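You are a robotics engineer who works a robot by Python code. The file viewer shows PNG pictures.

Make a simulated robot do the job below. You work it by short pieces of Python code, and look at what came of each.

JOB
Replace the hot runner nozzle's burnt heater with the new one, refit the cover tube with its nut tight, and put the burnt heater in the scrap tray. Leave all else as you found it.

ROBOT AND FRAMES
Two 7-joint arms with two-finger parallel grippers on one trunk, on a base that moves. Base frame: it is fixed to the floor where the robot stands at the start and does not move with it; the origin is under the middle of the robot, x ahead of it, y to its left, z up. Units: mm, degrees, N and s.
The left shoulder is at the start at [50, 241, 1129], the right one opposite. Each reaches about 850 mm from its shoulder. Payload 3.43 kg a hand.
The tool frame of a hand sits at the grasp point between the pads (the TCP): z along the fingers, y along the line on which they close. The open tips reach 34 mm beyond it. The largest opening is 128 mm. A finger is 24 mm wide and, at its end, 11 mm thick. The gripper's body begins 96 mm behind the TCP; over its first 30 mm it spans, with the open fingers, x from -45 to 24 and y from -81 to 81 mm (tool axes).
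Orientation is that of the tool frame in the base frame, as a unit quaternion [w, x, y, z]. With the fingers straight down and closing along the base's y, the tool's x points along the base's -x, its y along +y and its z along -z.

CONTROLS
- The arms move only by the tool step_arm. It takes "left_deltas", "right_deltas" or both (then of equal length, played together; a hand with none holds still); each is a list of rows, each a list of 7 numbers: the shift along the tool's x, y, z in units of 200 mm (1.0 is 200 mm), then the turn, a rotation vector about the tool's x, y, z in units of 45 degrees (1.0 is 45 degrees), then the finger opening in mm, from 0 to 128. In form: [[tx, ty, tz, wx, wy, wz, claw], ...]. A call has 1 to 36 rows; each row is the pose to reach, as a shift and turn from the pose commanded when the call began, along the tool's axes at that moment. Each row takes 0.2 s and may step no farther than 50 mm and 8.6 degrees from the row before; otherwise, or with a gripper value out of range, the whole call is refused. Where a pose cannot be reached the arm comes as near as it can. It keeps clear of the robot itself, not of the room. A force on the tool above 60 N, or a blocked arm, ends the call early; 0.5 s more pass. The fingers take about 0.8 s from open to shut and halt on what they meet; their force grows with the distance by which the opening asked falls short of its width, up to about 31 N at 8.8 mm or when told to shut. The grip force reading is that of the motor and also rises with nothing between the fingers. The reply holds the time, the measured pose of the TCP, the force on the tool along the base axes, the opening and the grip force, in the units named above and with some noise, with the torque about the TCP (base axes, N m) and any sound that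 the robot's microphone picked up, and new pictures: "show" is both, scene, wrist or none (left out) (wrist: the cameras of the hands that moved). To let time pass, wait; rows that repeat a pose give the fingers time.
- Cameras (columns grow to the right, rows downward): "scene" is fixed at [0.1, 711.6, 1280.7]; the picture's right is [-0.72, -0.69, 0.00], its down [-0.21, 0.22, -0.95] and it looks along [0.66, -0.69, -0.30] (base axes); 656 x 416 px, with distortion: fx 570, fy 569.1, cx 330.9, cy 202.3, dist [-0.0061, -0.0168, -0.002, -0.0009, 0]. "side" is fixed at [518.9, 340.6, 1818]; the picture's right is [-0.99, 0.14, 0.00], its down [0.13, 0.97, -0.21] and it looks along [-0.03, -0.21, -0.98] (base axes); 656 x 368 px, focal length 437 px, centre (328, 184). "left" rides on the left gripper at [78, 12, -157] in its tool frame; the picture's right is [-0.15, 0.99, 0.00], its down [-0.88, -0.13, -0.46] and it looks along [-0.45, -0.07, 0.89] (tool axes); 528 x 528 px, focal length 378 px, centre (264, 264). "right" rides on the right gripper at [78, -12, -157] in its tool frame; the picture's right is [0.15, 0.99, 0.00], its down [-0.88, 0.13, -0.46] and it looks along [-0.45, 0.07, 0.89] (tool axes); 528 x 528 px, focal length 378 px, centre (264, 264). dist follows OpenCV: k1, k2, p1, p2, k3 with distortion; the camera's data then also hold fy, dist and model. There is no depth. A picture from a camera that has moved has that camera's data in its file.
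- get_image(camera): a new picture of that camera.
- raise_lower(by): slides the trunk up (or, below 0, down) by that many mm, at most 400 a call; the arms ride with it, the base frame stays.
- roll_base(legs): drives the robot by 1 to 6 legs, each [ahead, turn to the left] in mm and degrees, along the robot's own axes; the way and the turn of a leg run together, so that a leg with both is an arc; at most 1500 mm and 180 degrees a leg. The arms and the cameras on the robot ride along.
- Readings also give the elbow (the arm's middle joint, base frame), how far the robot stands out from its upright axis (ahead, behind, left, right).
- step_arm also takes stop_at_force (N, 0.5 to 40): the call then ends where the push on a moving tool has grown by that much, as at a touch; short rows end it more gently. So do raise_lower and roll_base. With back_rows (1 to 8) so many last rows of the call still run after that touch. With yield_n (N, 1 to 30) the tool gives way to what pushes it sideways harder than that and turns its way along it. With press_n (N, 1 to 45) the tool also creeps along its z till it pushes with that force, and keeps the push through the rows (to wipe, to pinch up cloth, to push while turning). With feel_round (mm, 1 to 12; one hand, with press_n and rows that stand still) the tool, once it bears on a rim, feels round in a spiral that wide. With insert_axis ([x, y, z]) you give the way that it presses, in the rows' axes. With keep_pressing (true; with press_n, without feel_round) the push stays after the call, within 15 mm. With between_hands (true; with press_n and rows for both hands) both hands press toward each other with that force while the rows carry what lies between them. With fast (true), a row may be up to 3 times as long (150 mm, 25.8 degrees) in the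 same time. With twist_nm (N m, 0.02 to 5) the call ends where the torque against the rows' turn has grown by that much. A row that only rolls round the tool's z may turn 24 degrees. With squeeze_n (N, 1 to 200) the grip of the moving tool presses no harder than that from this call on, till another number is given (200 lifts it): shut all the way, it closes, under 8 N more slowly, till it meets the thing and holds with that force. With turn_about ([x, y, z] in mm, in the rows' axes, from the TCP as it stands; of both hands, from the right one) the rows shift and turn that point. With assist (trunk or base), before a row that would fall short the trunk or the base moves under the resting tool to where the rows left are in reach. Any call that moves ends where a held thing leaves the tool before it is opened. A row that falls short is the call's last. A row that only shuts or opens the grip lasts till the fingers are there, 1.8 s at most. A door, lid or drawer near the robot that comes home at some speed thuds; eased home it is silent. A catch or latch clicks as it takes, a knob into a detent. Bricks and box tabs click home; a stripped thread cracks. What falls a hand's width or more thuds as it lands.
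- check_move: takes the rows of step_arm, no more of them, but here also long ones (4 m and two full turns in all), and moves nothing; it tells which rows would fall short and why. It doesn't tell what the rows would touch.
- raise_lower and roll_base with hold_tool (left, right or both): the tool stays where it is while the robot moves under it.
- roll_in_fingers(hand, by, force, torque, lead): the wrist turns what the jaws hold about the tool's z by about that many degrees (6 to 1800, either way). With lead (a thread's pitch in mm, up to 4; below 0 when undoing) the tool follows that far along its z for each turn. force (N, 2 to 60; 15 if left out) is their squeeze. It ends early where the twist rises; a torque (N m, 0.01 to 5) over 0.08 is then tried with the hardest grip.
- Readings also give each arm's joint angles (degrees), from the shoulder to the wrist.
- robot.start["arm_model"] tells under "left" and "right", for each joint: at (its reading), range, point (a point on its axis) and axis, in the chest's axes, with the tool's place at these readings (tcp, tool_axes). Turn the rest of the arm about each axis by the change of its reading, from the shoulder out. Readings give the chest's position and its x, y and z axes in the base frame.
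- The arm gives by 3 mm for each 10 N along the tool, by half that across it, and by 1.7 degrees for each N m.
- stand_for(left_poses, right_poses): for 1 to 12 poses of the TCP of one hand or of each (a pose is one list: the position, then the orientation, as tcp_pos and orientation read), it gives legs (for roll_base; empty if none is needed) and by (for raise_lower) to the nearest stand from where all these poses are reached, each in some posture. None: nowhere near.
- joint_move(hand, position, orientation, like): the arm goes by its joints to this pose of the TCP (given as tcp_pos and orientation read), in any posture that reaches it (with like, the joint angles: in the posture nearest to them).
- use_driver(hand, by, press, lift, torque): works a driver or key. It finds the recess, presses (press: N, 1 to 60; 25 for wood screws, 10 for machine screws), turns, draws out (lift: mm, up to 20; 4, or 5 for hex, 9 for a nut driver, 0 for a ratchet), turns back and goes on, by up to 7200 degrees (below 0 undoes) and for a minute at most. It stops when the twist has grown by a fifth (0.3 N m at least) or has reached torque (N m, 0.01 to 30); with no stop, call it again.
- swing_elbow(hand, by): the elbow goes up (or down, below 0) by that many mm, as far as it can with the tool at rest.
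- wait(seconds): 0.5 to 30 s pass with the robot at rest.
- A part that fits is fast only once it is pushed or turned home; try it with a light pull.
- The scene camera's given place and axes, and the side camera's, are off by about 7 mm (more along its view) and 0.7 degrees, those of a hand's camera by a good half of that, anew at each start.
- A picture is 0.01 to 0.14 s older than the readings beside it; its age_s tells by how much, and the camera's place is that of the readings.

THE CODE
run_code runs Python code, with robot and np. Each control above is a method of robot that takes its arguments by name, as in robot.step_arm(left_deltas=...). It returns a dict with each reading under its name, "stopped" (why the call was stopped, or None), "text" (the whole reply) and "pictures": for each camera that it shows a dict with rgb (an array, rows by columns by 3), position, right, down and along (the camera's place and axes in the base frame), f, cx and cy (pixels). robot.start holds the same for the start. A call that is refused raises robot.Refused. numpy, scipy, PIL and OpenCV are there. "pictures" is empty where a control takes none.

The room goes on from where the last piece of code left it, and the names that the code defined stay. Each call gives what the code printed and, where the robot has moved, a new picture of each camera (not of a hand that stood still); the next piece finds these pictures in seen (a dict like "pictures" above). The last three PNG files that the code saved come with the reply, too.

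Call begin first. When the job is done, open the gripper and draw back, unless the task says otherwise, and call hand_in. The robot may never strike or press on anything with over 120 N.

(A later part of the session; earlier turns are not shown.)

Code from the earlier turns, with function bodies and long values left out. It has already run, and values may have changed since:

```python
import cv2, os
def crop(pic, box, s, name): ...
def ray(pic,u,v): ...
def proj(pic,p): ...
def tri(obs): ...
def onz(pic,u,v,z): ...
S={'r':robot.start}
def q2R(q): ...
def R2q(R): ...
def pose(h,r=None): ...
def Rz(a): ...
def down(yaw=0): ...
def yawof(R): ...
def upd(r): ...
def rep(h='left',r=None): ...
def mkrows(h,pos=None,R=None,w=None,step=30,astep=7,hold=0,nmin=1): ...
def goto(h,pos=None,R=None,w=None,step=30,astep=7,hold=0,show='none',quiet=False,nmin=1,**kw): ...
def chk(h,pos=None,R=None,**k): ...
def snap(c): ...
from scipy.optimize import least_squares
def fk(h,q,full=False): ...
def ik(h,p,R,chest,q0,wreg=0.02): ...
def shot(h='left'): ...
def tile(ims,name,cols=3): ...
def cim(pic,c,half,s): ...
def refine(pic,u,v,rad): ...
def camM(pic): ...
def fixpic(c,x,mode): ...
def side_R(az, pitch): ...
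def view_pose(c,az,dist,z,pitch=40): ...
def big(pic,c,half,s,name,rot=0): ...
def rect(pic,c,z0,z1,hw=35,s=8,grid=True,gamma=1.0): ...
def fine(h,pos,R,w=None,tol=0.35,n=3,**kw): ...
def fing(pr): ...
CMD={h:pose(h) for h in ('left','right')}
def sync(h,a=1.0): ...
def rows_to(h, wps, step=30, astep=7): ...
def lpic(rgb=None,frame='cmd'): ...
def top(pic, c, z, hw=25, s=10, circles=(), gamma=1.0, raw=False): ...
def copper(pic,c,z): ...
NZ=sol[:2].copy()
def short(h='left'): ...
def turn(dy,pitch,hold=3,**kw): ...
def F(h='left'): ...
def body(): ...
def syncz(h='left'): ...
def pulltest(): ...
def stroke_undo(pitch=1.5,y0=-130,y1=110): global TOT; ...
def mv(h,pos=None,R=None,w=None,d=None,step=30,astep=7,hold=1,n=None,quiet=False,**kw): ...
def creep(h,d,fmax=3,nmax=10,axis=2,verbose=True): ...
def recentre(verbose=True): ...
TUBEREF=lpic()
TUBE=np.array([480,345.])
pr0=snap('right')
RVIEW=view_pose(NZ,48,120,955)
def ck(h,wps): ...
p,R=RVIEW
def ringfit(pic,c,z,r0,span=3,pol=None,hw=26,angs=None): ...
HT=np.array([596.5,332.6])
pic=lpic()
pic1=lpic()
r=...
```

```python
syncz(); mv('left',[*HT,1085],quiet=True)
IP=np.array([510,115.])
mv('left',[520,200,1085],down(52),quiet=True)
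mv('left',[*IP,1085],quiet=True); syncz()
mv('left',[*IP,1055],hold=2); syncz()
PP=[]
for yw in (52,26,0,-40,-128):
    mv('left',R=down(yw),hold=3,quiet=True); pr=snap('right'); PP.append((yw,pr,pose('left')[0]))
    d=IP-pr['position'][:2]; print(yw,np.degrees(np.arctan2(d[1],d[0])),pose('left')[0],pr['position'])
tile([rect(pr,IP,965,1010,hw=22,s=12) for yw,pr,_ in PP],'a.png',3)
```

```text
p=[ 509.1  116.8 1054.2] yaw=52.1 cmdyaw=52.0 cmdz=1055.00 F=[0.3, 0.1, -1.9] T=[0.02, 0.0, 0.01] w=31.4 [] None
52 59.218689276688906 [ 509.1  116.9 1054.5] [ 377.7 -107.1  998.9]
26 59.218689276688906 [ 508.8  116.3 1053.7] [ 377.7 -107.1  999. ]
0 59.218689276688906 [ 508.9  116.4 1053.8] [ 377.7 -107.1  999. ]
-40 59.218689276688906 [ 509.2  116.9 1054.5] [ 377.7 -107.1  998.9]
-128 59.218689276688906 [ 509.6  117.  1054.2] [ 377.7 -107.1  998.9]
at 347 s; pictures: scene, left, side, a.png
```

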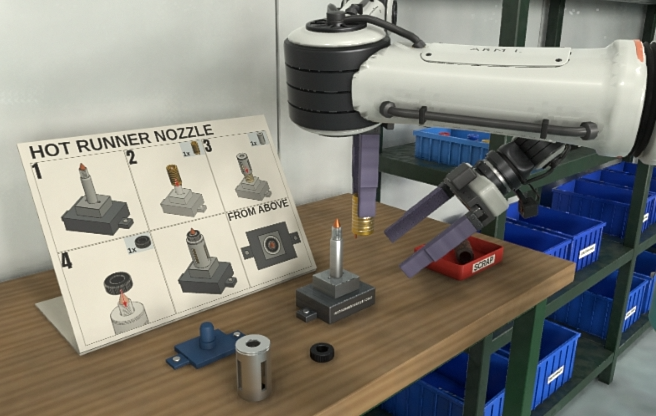

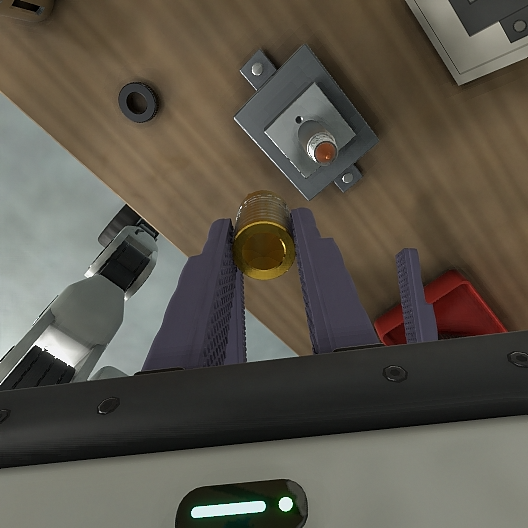

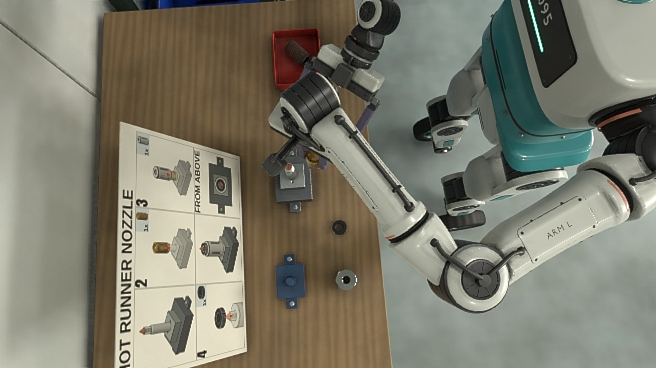

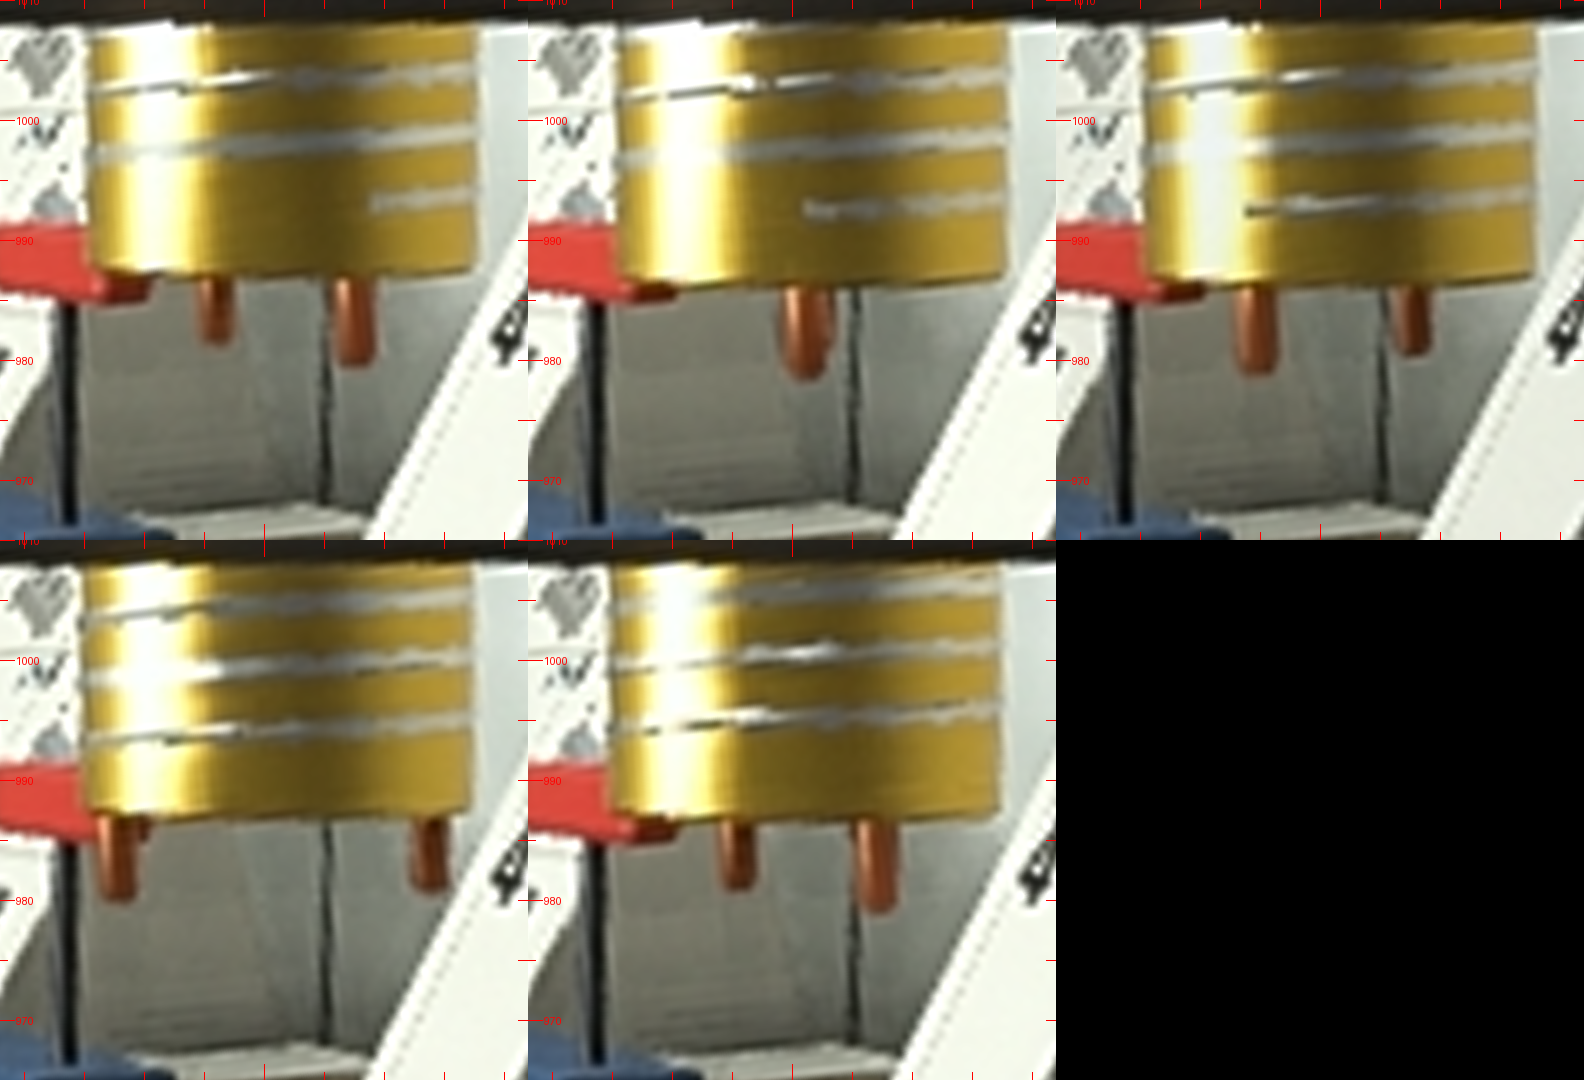

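```python
mv('left',[*IP,1090],down(-40),quiet=True); mv('left',R=down(55.2),quiet=True)
mv('left',[*NZ,1090],quiet=True,step=15); syncz()
mv('left',[*NZ,1072],hold=3,step=8); syncz()
pr=snap('right'); pic=lpic()
tile([rect(pr,NZ,955,1012,hw=25,s=12),top(pic,NZ,898,35,10,(10,13.7))],'a.png',2)
```

```text
p=[ 560.2  116.5 1073.4] yaw=54.9 cmdyaw=55.2 cmdz=1072.00 F=[-0.1, -0.2, -1.5] T=[0.0, -0.01, 0.04] w=31.4 [] None
at 356 s; pictures: scene, left, side, a.png
```

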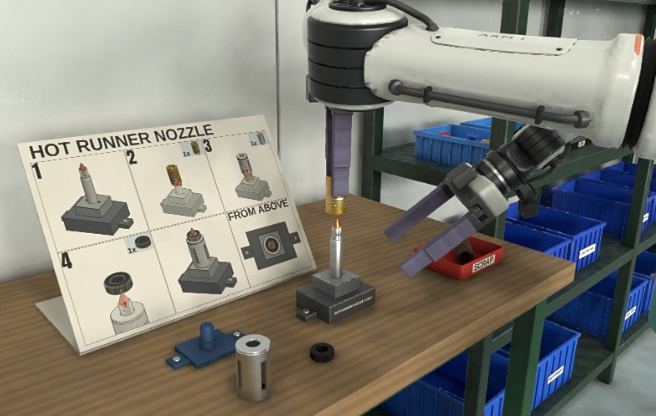

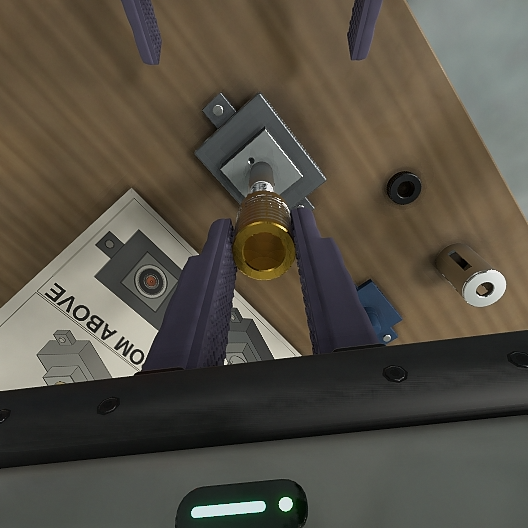

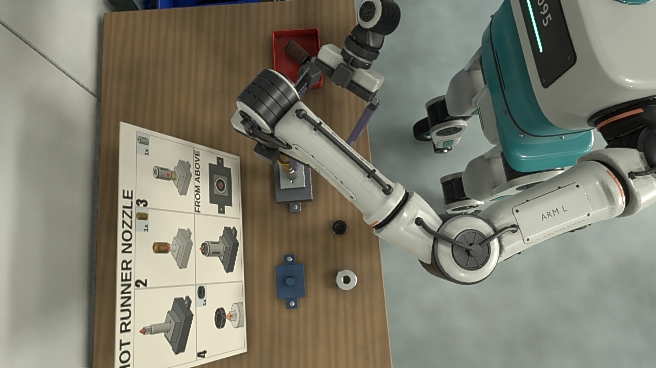

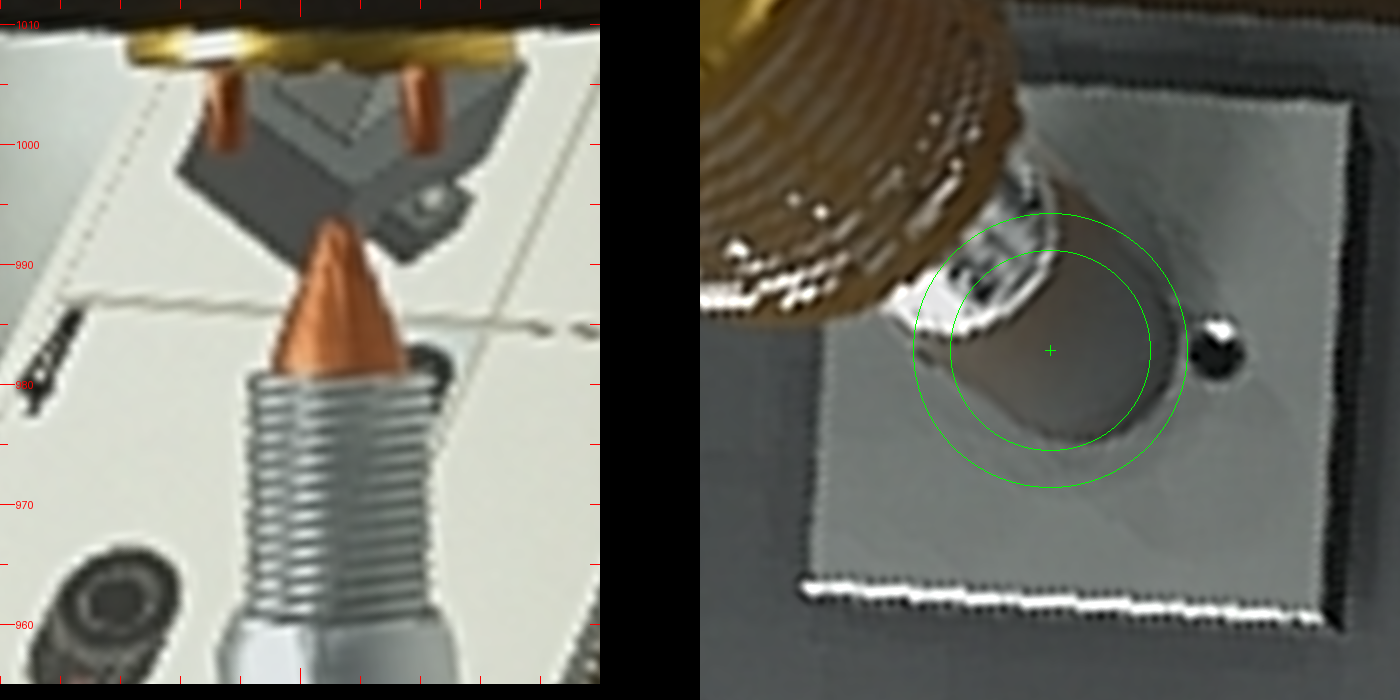

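```python
def shift(dx,dy):
    p,R=CMD['left']; CMD['left']=(p-[dx,dy,0],R)
shift(0.9,-1.4)
mv('left',[*NZ,1072],hold=2,quiet=True)
r=mv('left',[*NZ,1034],step=2,hold=3,stop_at_force=4)
pr=snap('right'); pic=lpic()
tile([rect(pr,NZ,945,1002,hw=25,s=12),top(pic,NZ,898,35,10,(10,13.7))],'a.png',2)
```

```text
p=[ 561.2  115.2 1034.4] yaw=54.9 cmdyaw=55.2 cmdz=1034.00 F=[0.2, -0.8, -2.6] T=[0.01, -0.04, -0.01] w=31.4 [] None
at 361 s; pictures: scene, left, side, a.png
```

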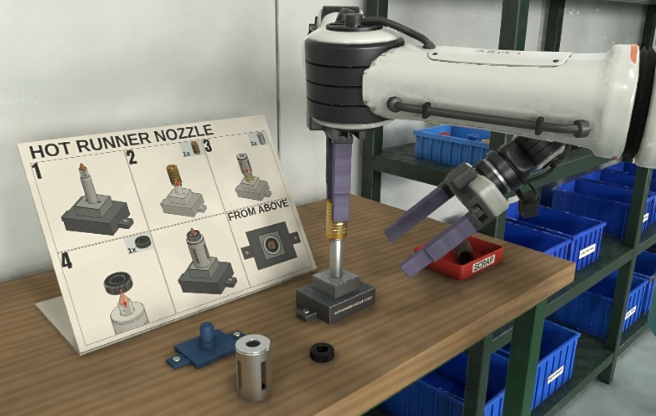

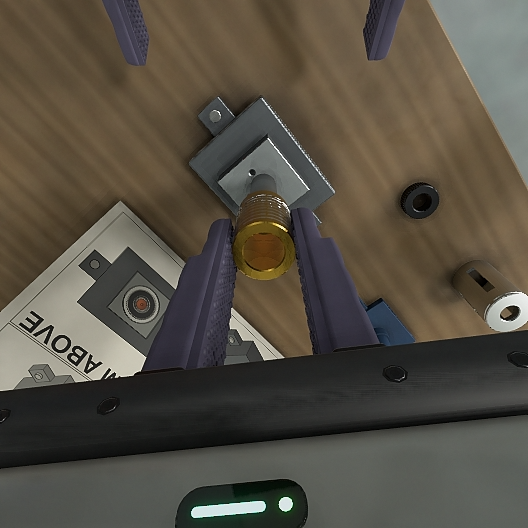

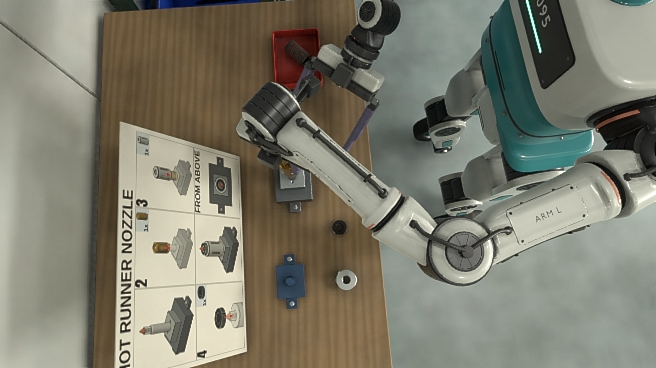

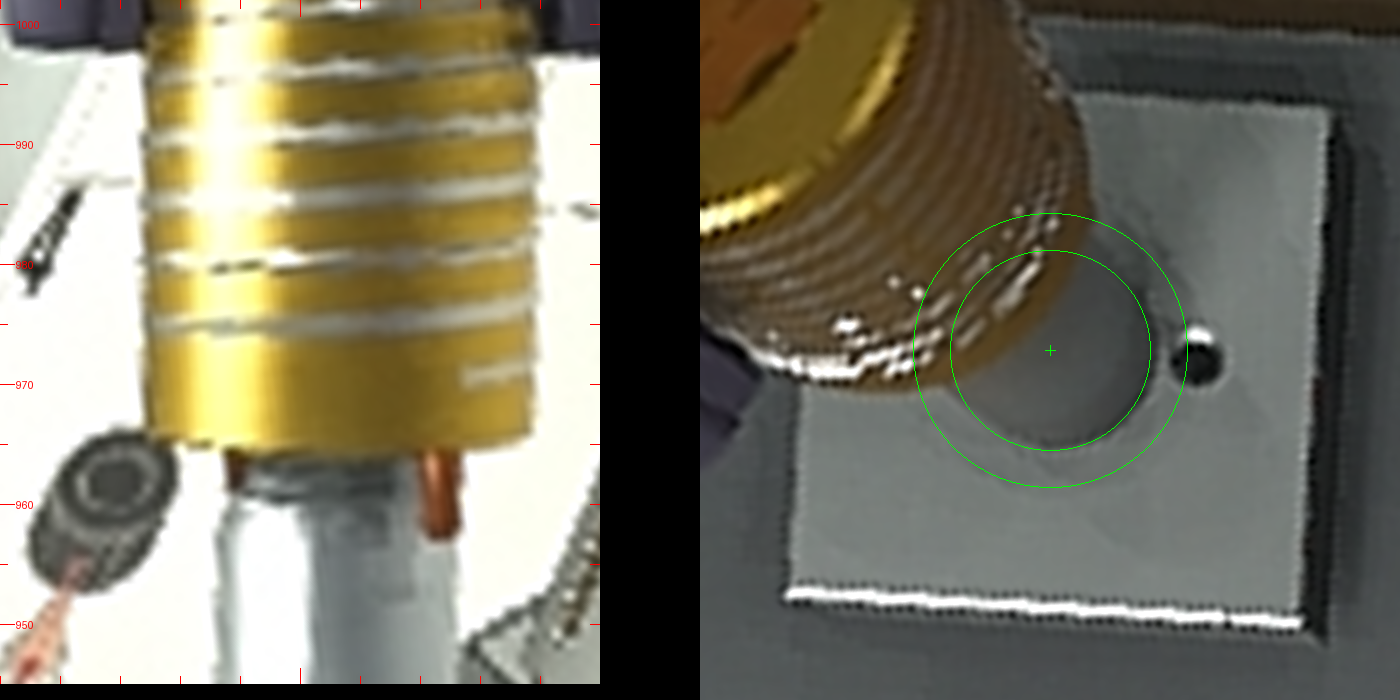

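```python
r=mv('left',[*NZ,1018],step=1,hold=3,stop_at_force=6)
if not r['stopped']:
    r=mv('left',[*NZ,978],step=2,hold=3,stop_at_force=6)
pr=snap('right'); pic=lpic()
tile([rect(pr,NZ,885,930,hw=25,s=16),top(pic,NZ,898,35,10,(10,13.7))],'a.png',2)
```

```text
p=[ 561.5  115.4 1016.6] yaw=54.9 cmdyaw=55.2 cmdz=1018.00 F=[-1.3, -1.2, -2.1] T=[-0.09, 0.11, -0.01] w=31.4 [] None
p=[560.9 115.9 978.9] yaw=55.0 cmdyaw=55.2 cmdz=978.00 F=[-1.0, 0.2, -2.1] T=[-0.01, 0.01, -0.02] w=31.4 [] None
at 370 s; pictures: scene, left, side, a.png
```

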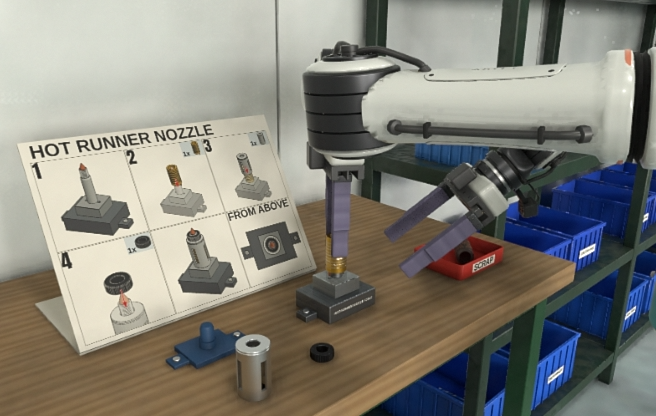

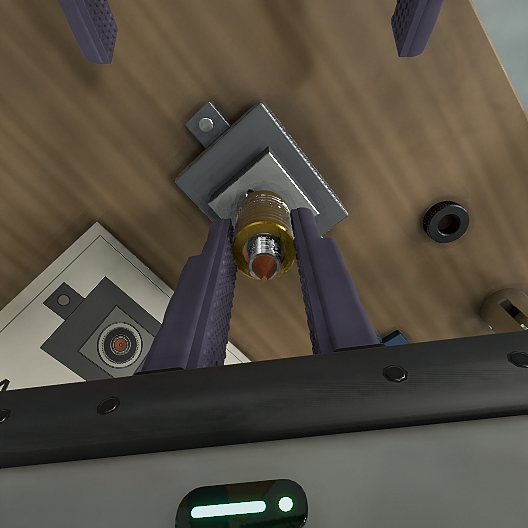

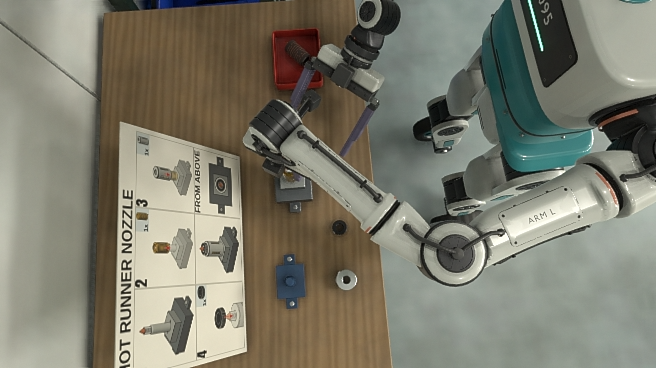

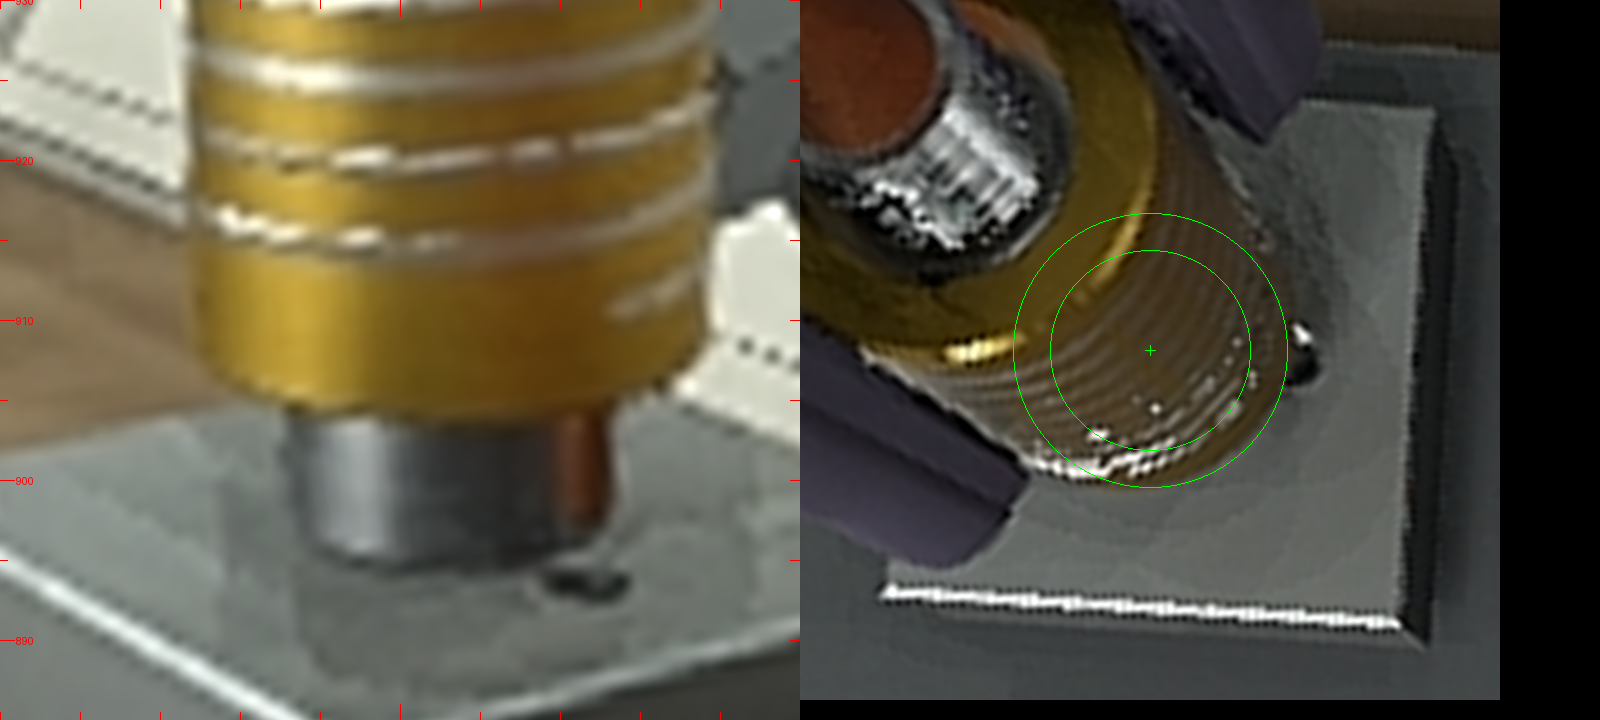

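```python
r=mv('left',d=[0,0,-16],step=0.7,hold=2,stop_at_force=8)
print(r['text'])
pr=snap('right'); a=rect(pr,NZ,885,965,hw=25,s=11)
print(creep('left',[0,0,-1],8,6))
pr=snap('right'); b=rect(pr,NZ,885,965,hw=25,s=11)
tile([a,b,rect(pr0,NZ,885,965,hw=25,s=11)],'a.png',3)
```

```text
p=[562.  116.3 968. ] yaw=55.0 cmdyaw=55.2 cmdz=962.00 F=[-0.4, 1.6, 6.0] T=[-0.06, 0.07, -0.02] w=31.4 [] None
time: 375.4
left_tcp_pos: [562.0, 116.3, 968.0]
left_orientation: [0.001, -0.462, 0.887, 0.001]
left_contact_force: [-0.4, 1.6, 6.0]
left_mean force: [-0.27, 1.26, 6.15]
left_wrist_torque: [-0.06, 0.07, -0.02]
left_width: 31.4
left_grip_force: 31.1
left_joint angles: [84.3, 19.5, -85.4, 68.1, 83.9, -90.5, 103.4]
left_elbow: [348.1, 322.1, 1202.0]
right_tcp_pos: [483.6, 26.2, 959.1]
right_orientation: [0.389, -0.367, 0.828, 0.169]
right_contact_force: [-0.3, -0.2, -0.9]
right_mean force: [-0.48, -0.04, 0.07]
right_wrist_torque: [0.02, 0.0, 0.0]
right_width: 128.3
right_grip_force: 0.1
right_joint angles: [81.6, 33.2, -104.3, 115.6, -149.3, 42.0, -118.1]
right_elbow: [317.5, -394.8, 1184.6]
left joints allow a turn about the tool's z of: [270.0, -70.0]
trunk travel left (down, up): [-402.0, -1.0]
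robot x, y, heading: [3.2, 2.9, 0.1]
stands out: [628.0, 280.0, 391.0, 458.0]
chest position: [-0.8, 0.4, 1229.8]
chest axes: [[1.0, 0.0, 0.0006], [0.0, 1.0, 0.0], [-0.0006, 0.0, 1.0]]
p=[562.  116.3 968. ] yaw=55.0 cmdyaw=55.2 cmdz=961.00 F=[0.0, 1.9, 8.9] T=[-0.05, 0.15, -0.04] w=31.4 [] None
True
at 376 s; pictures: scene, left, side, a.png
```

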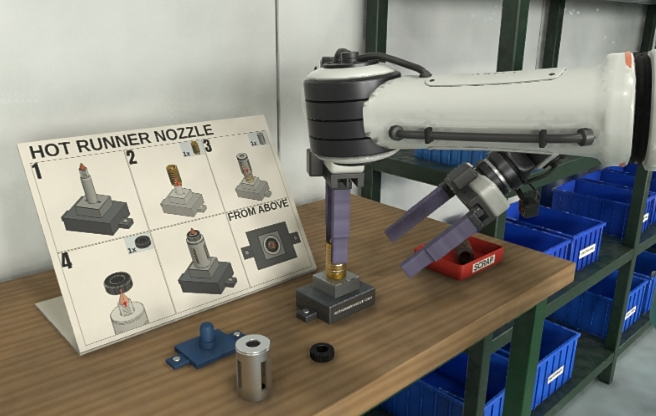

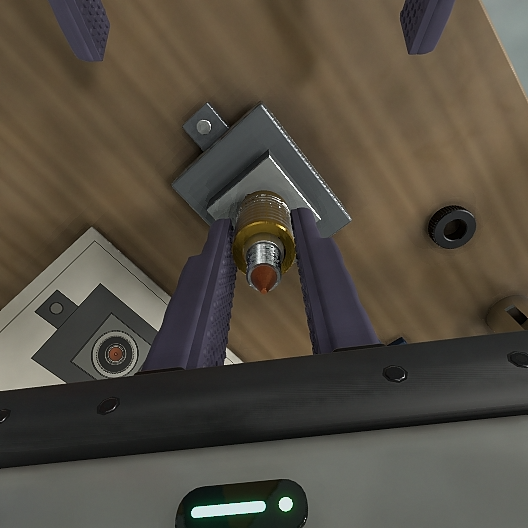

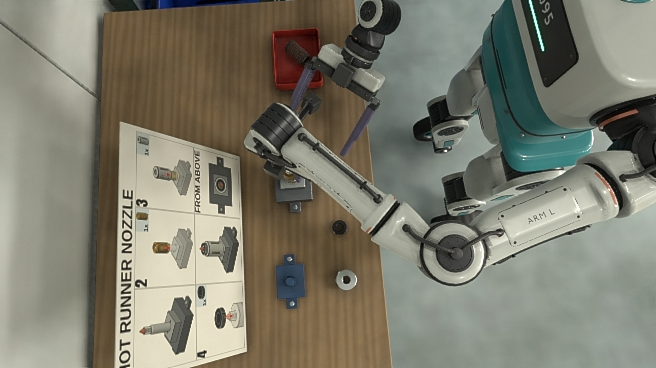

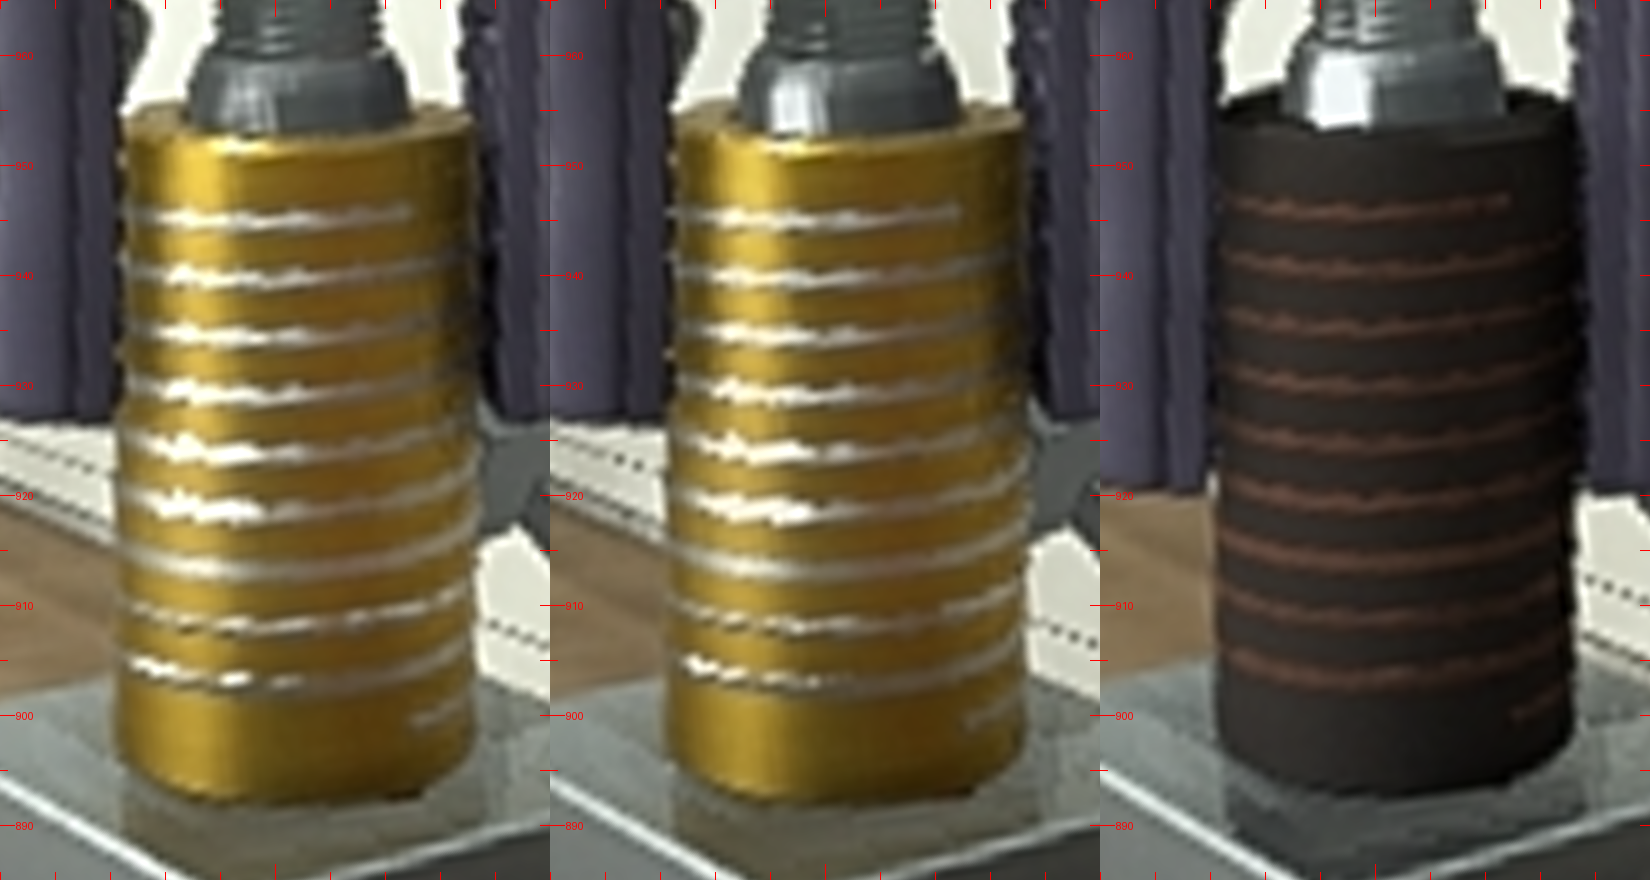

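```python
mv('left',d=[0,0,2.5],hold=2)
mv('left',w=56,hold=2); syncz()
mv('left',[*NZ,1010],step=15,hold=2); syncz()
mv('left',[*NZ,1010],hold=2); syncz(); recentre()
a=rect(snap('right'),NZ,885,1000,hw=30,s=7)
mv('left',[*NZ,1060],quiet=True)
mv('left',[*TUBE,1050],down(50),w=64,quiet=True); syncz()
mv('left',[*TUBE,962],step=20,hold=2); syncz(); pic=lpic()
pol=lambda p: np.clip(p[:,2]-0.6*p[:,0],-10,30)
print(ringfit(pic,TUBE,914,8.8,3,pol), ringfit(pic,TUBE,914,20.5,3,lambda p:-pol(p),angs=np.arange(-40,141,5)))
tile([a,top(pic,TUBE,914,28,12,(8.8,20.5))],'a.png',2)
```

```text
p=[562.  116.2 968. ] yaw=55.0 cmdyaw=55.2 cmdz=963.50 F=[-0.9, 0.5, 1.6] T=[0.0, 0.04, 0.02] w=31.4 [] None
p=[561.8 116.2 968.1] yaw=55.0 cmdyaw=55.2 cmdz=963.50 F=[0.5, -0.2, -0.3] T=[-0.04, -0.01, 0.02] w=56.3 [] None
p=[ 562.1  115.2 1006.5] yaw=55.0 cmdyaw=55.2 cmdz=1010.00 F=[-0.2, 0.4, -0.7] T=[-0.02, -0.01, -0.02] w=56.3 [] None
p=[ 561.9  116.2 1008.6] yaw=55.0 cmdyaw=55.2 cmdz=1010.00 F=[0.1, 0.4, 0.5] T=[0.0, -0.02, -0.02] w=56.3 [] None
recentre by [ 0.19 -0.41]
p=[478.8 346.6 964. ] yaw=50.2 cmdyaw=50.0 cmdz=962.00 F=[1.3, -0.2, 0.4] T=[0.03, 0.04, -0.02] w=64.7 [] None
(array([478.31, 344.17,   8.07]), np.float64(0.11927385816251146)) (array([478.51, 343.95,  20.35]), np.float64(0.1023198855780798))
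at 386 s; pictures: scene, left, side, a.png
```

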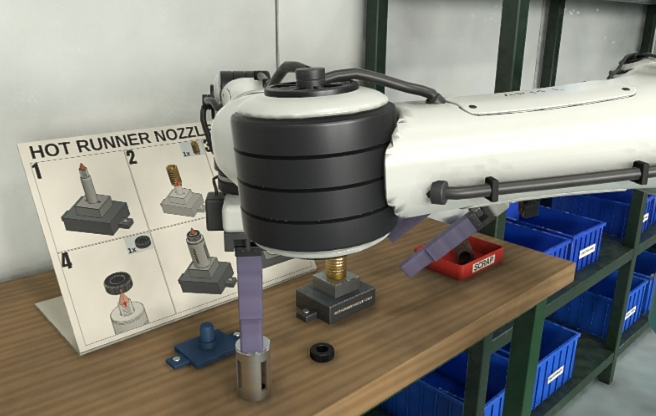

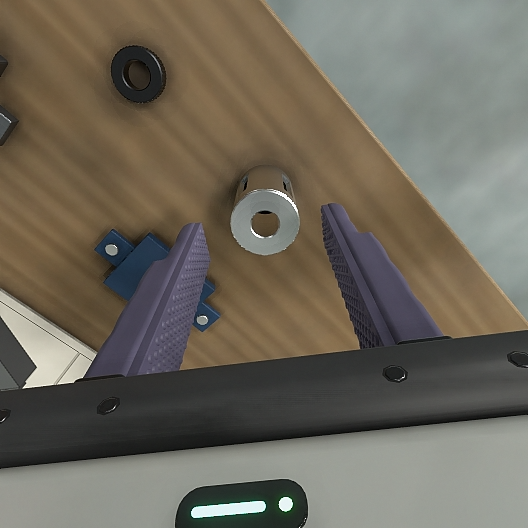

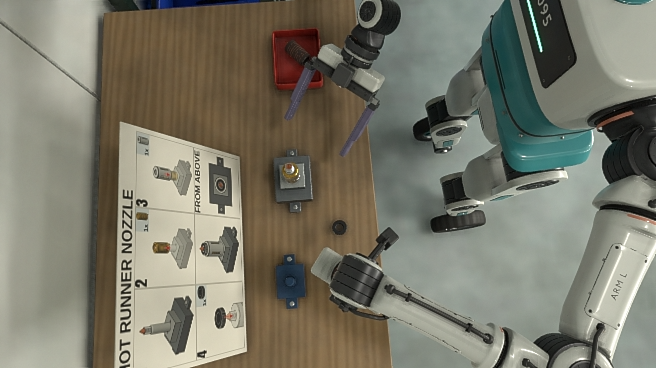

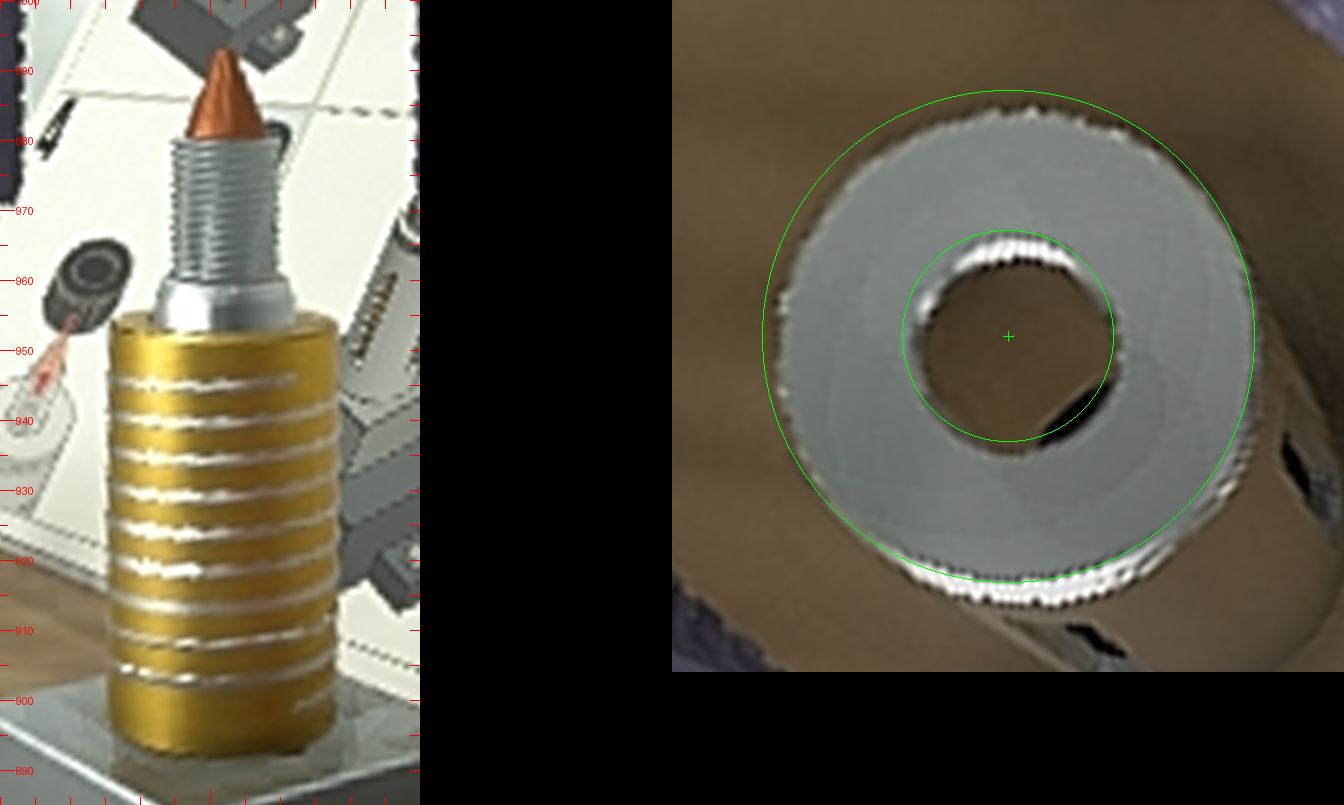

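```python
mv('left',[479,344.6,922],step=10,hold=2); syncz()
mv('left',[479,344.6,922],hold=2); syncz()
def tubefit(rgb):
    pic=lpic(rgb,frame=(np.array([0,0,0.]),down(0)))
    return ringfit(pic,[0,0],-8.5,20.5,3,lambda p:-pol(p),angs=np.r_[np.arange(-50,51,4)])[0], pic
ref,pa=tubefit(TUBEREF['rgb']); cur,pb=tubefit(snap('left')['rgb']); print(ref,cur)
tile([top(pa,[0,0],-8.5,28,12,(8.8,20.5)),top(pb,[0,0],-8.5,28,12,(8.8,20.5))],'a.png',2)
```

```text
p=[478.5 345.7 919.8] yaw=50.3 cmdyaw=50.0 cmdz=922.00 F=[0.4, 0.1, -0.4] T=[0.01, 0.0, -0.01] w=64.7 [] None
p=[478.2 344.7 922.5] yaw=50.3 cmdyaw=50.0 cmdz=922.00 F=[-1.1, -0.5, 0.1] T=[-0.02, -0.01, 0.01] w=64.7 [] None
[ 0.02 -0.57 20.79] [-0.53 -0.24 19.88]
at 388 s; pictures: scene, left, side, a.png
```

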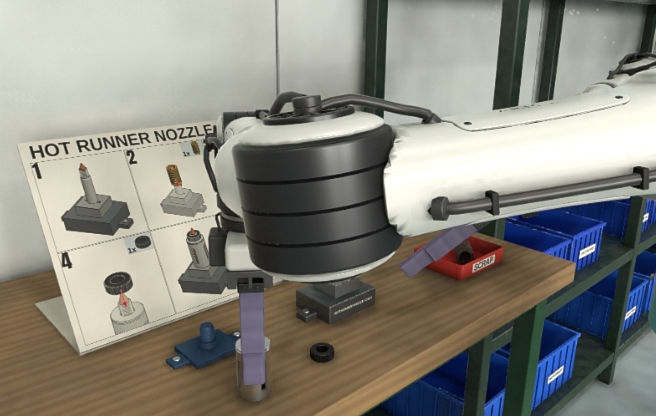

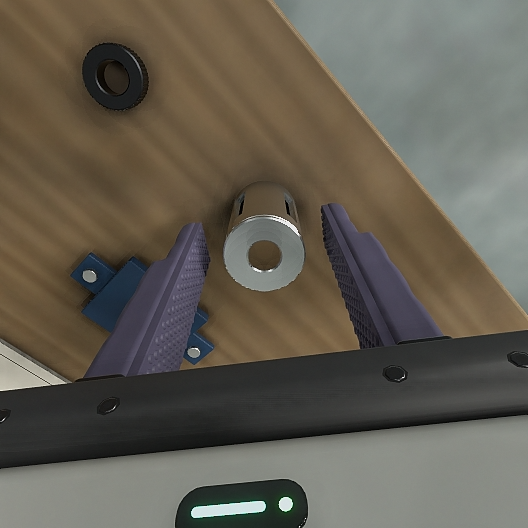

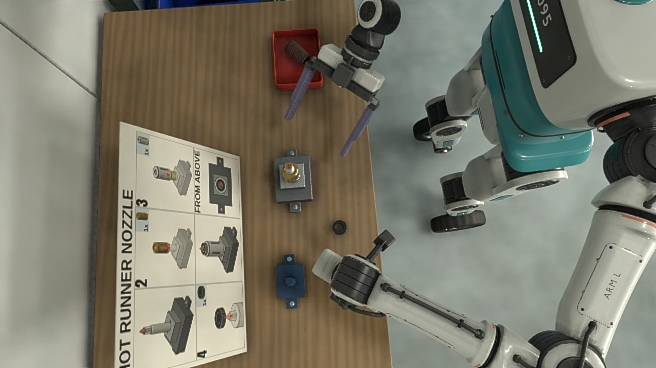

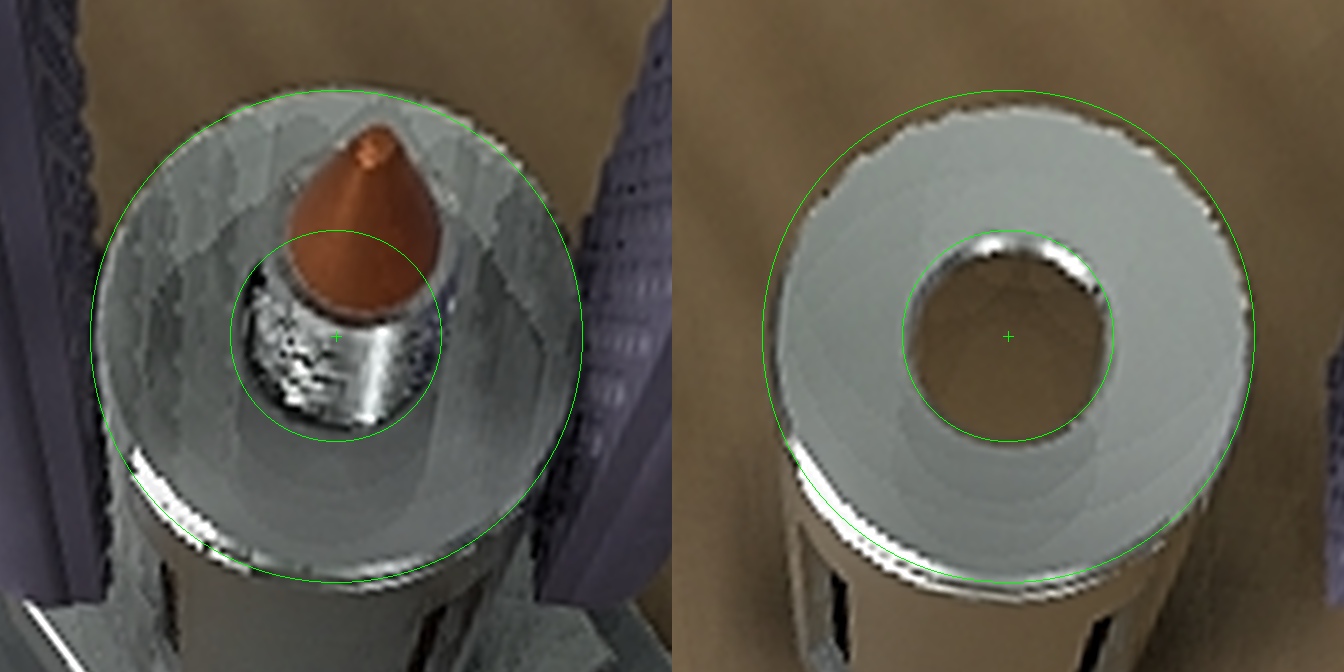

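```python
mv('left',d=[-0.4,-0.45,-0.5],hold=2,quiet=True)
mv('left',w=0,hold=3)
print(tubefit(snap('left')['rgb'])[0])
mv('left',d=[0,0,20],step=5,quiet=True); mv('left',[*TUBE,1090],quiet=True)
mv('left',[*NZ,1090],quiet=True,step=20); syncz()
mv('left',[*NZ,1072],hold=3,step=6); syncz()
pr=snap('right'); pic=lpic()
tile([rect(pr,NZ,945,1012,hw=28,s=12),top(pic,NZ,898,35,10,(10,13.7))],'a.png',2)
```

```text
p=[477.3 345.2 923.6] yaw=50.3 cmdyaw=50.0 cmdz=922.00 F=[0.0, 0.3, 0.8] T=[0.03, 0.01, -0.01] w=40.3 [] None
[ 0.38 -0.3  19.79]
p=[ 561.8  115.2 1073. ] yaw=50.3 cmdyaw=50.0 cmdz=1072.00 F=[0.6, -0.4, -1.3] T=[0.02, 0.0, 0.01] w=40.3 [] None
at 399 s; pictures: scene, left, side, a.png
```

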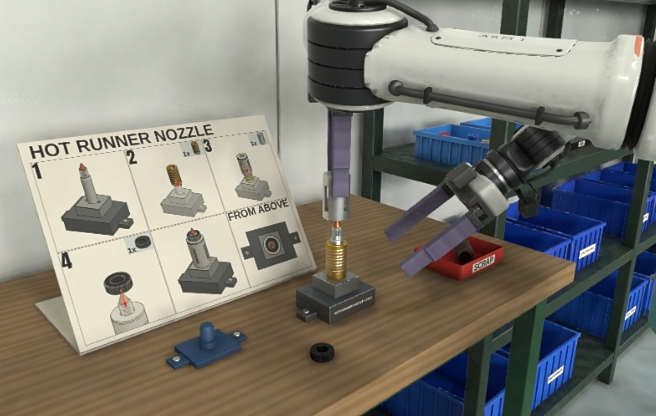

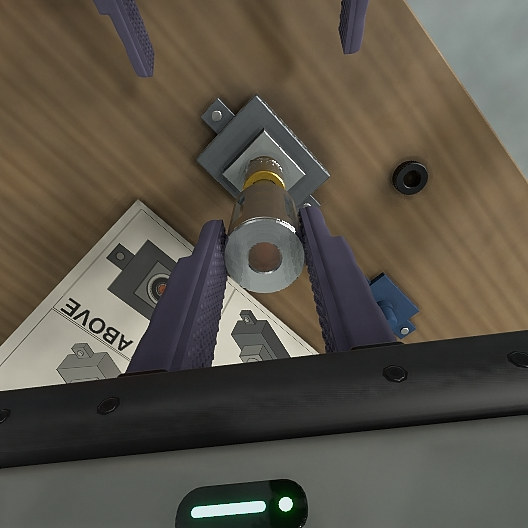

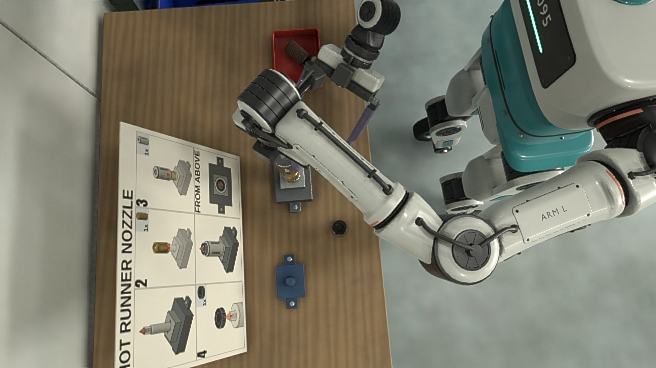

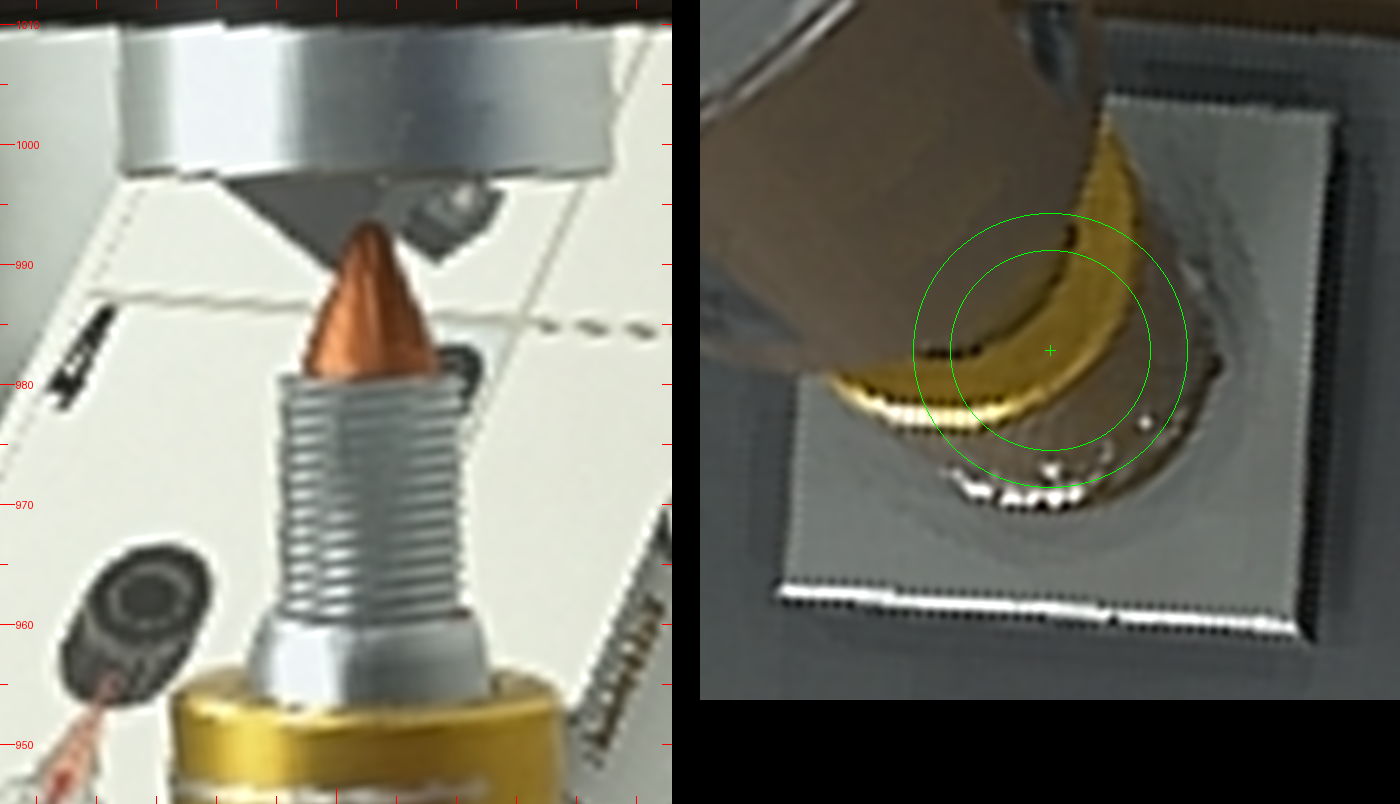

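```python
shift(0.2,-0.3)
r=mv('left',[*NZ,1036],step=3,hold=2,stop_at_force=4)
if not r['stopped']: r=mv('left',[*NZ,1020],step=1,hold=2,stop_at_force=4)
if not r['stopped']: r=mv('left',[*NZ,998],step=2,hold=3,stop_at_force=4)
pr=snap('right'); pic=lpic()
tile([rect(pr,NZ,890,1012,hw=28,s=7),top(pic,NZ,pose('left')[0][2]-10,25,14,(8.5,))],'a.png',2)
```

```text
p=[ 561.6  115.5 1035.1] yaw=50.3 cmdyaw=50.0 cmdz=1036.00 F=[-0.5, -0.4, -2.4] T=[-0.04, 0.02, 0.0] w=40.3 [] None
p=[ 561.7  114.8 1018.5] yaw=50.3 cmdyaw=50.0 cmdz=1020.00 F=[0.7, -0.5, -1.5] T=[-0.02, -0.01, -0.04] w=40.3 [] None
p=[560.7 114.  997.1] yaw=50.3 cmdyaw=50.0 cmdz=998.00 F=[0.3, -0.2, -1.9] T=[0.01, 0.02, 0.0] w=40.3 [] None
at 409 s; pictures: scene, left, side, a.png
```

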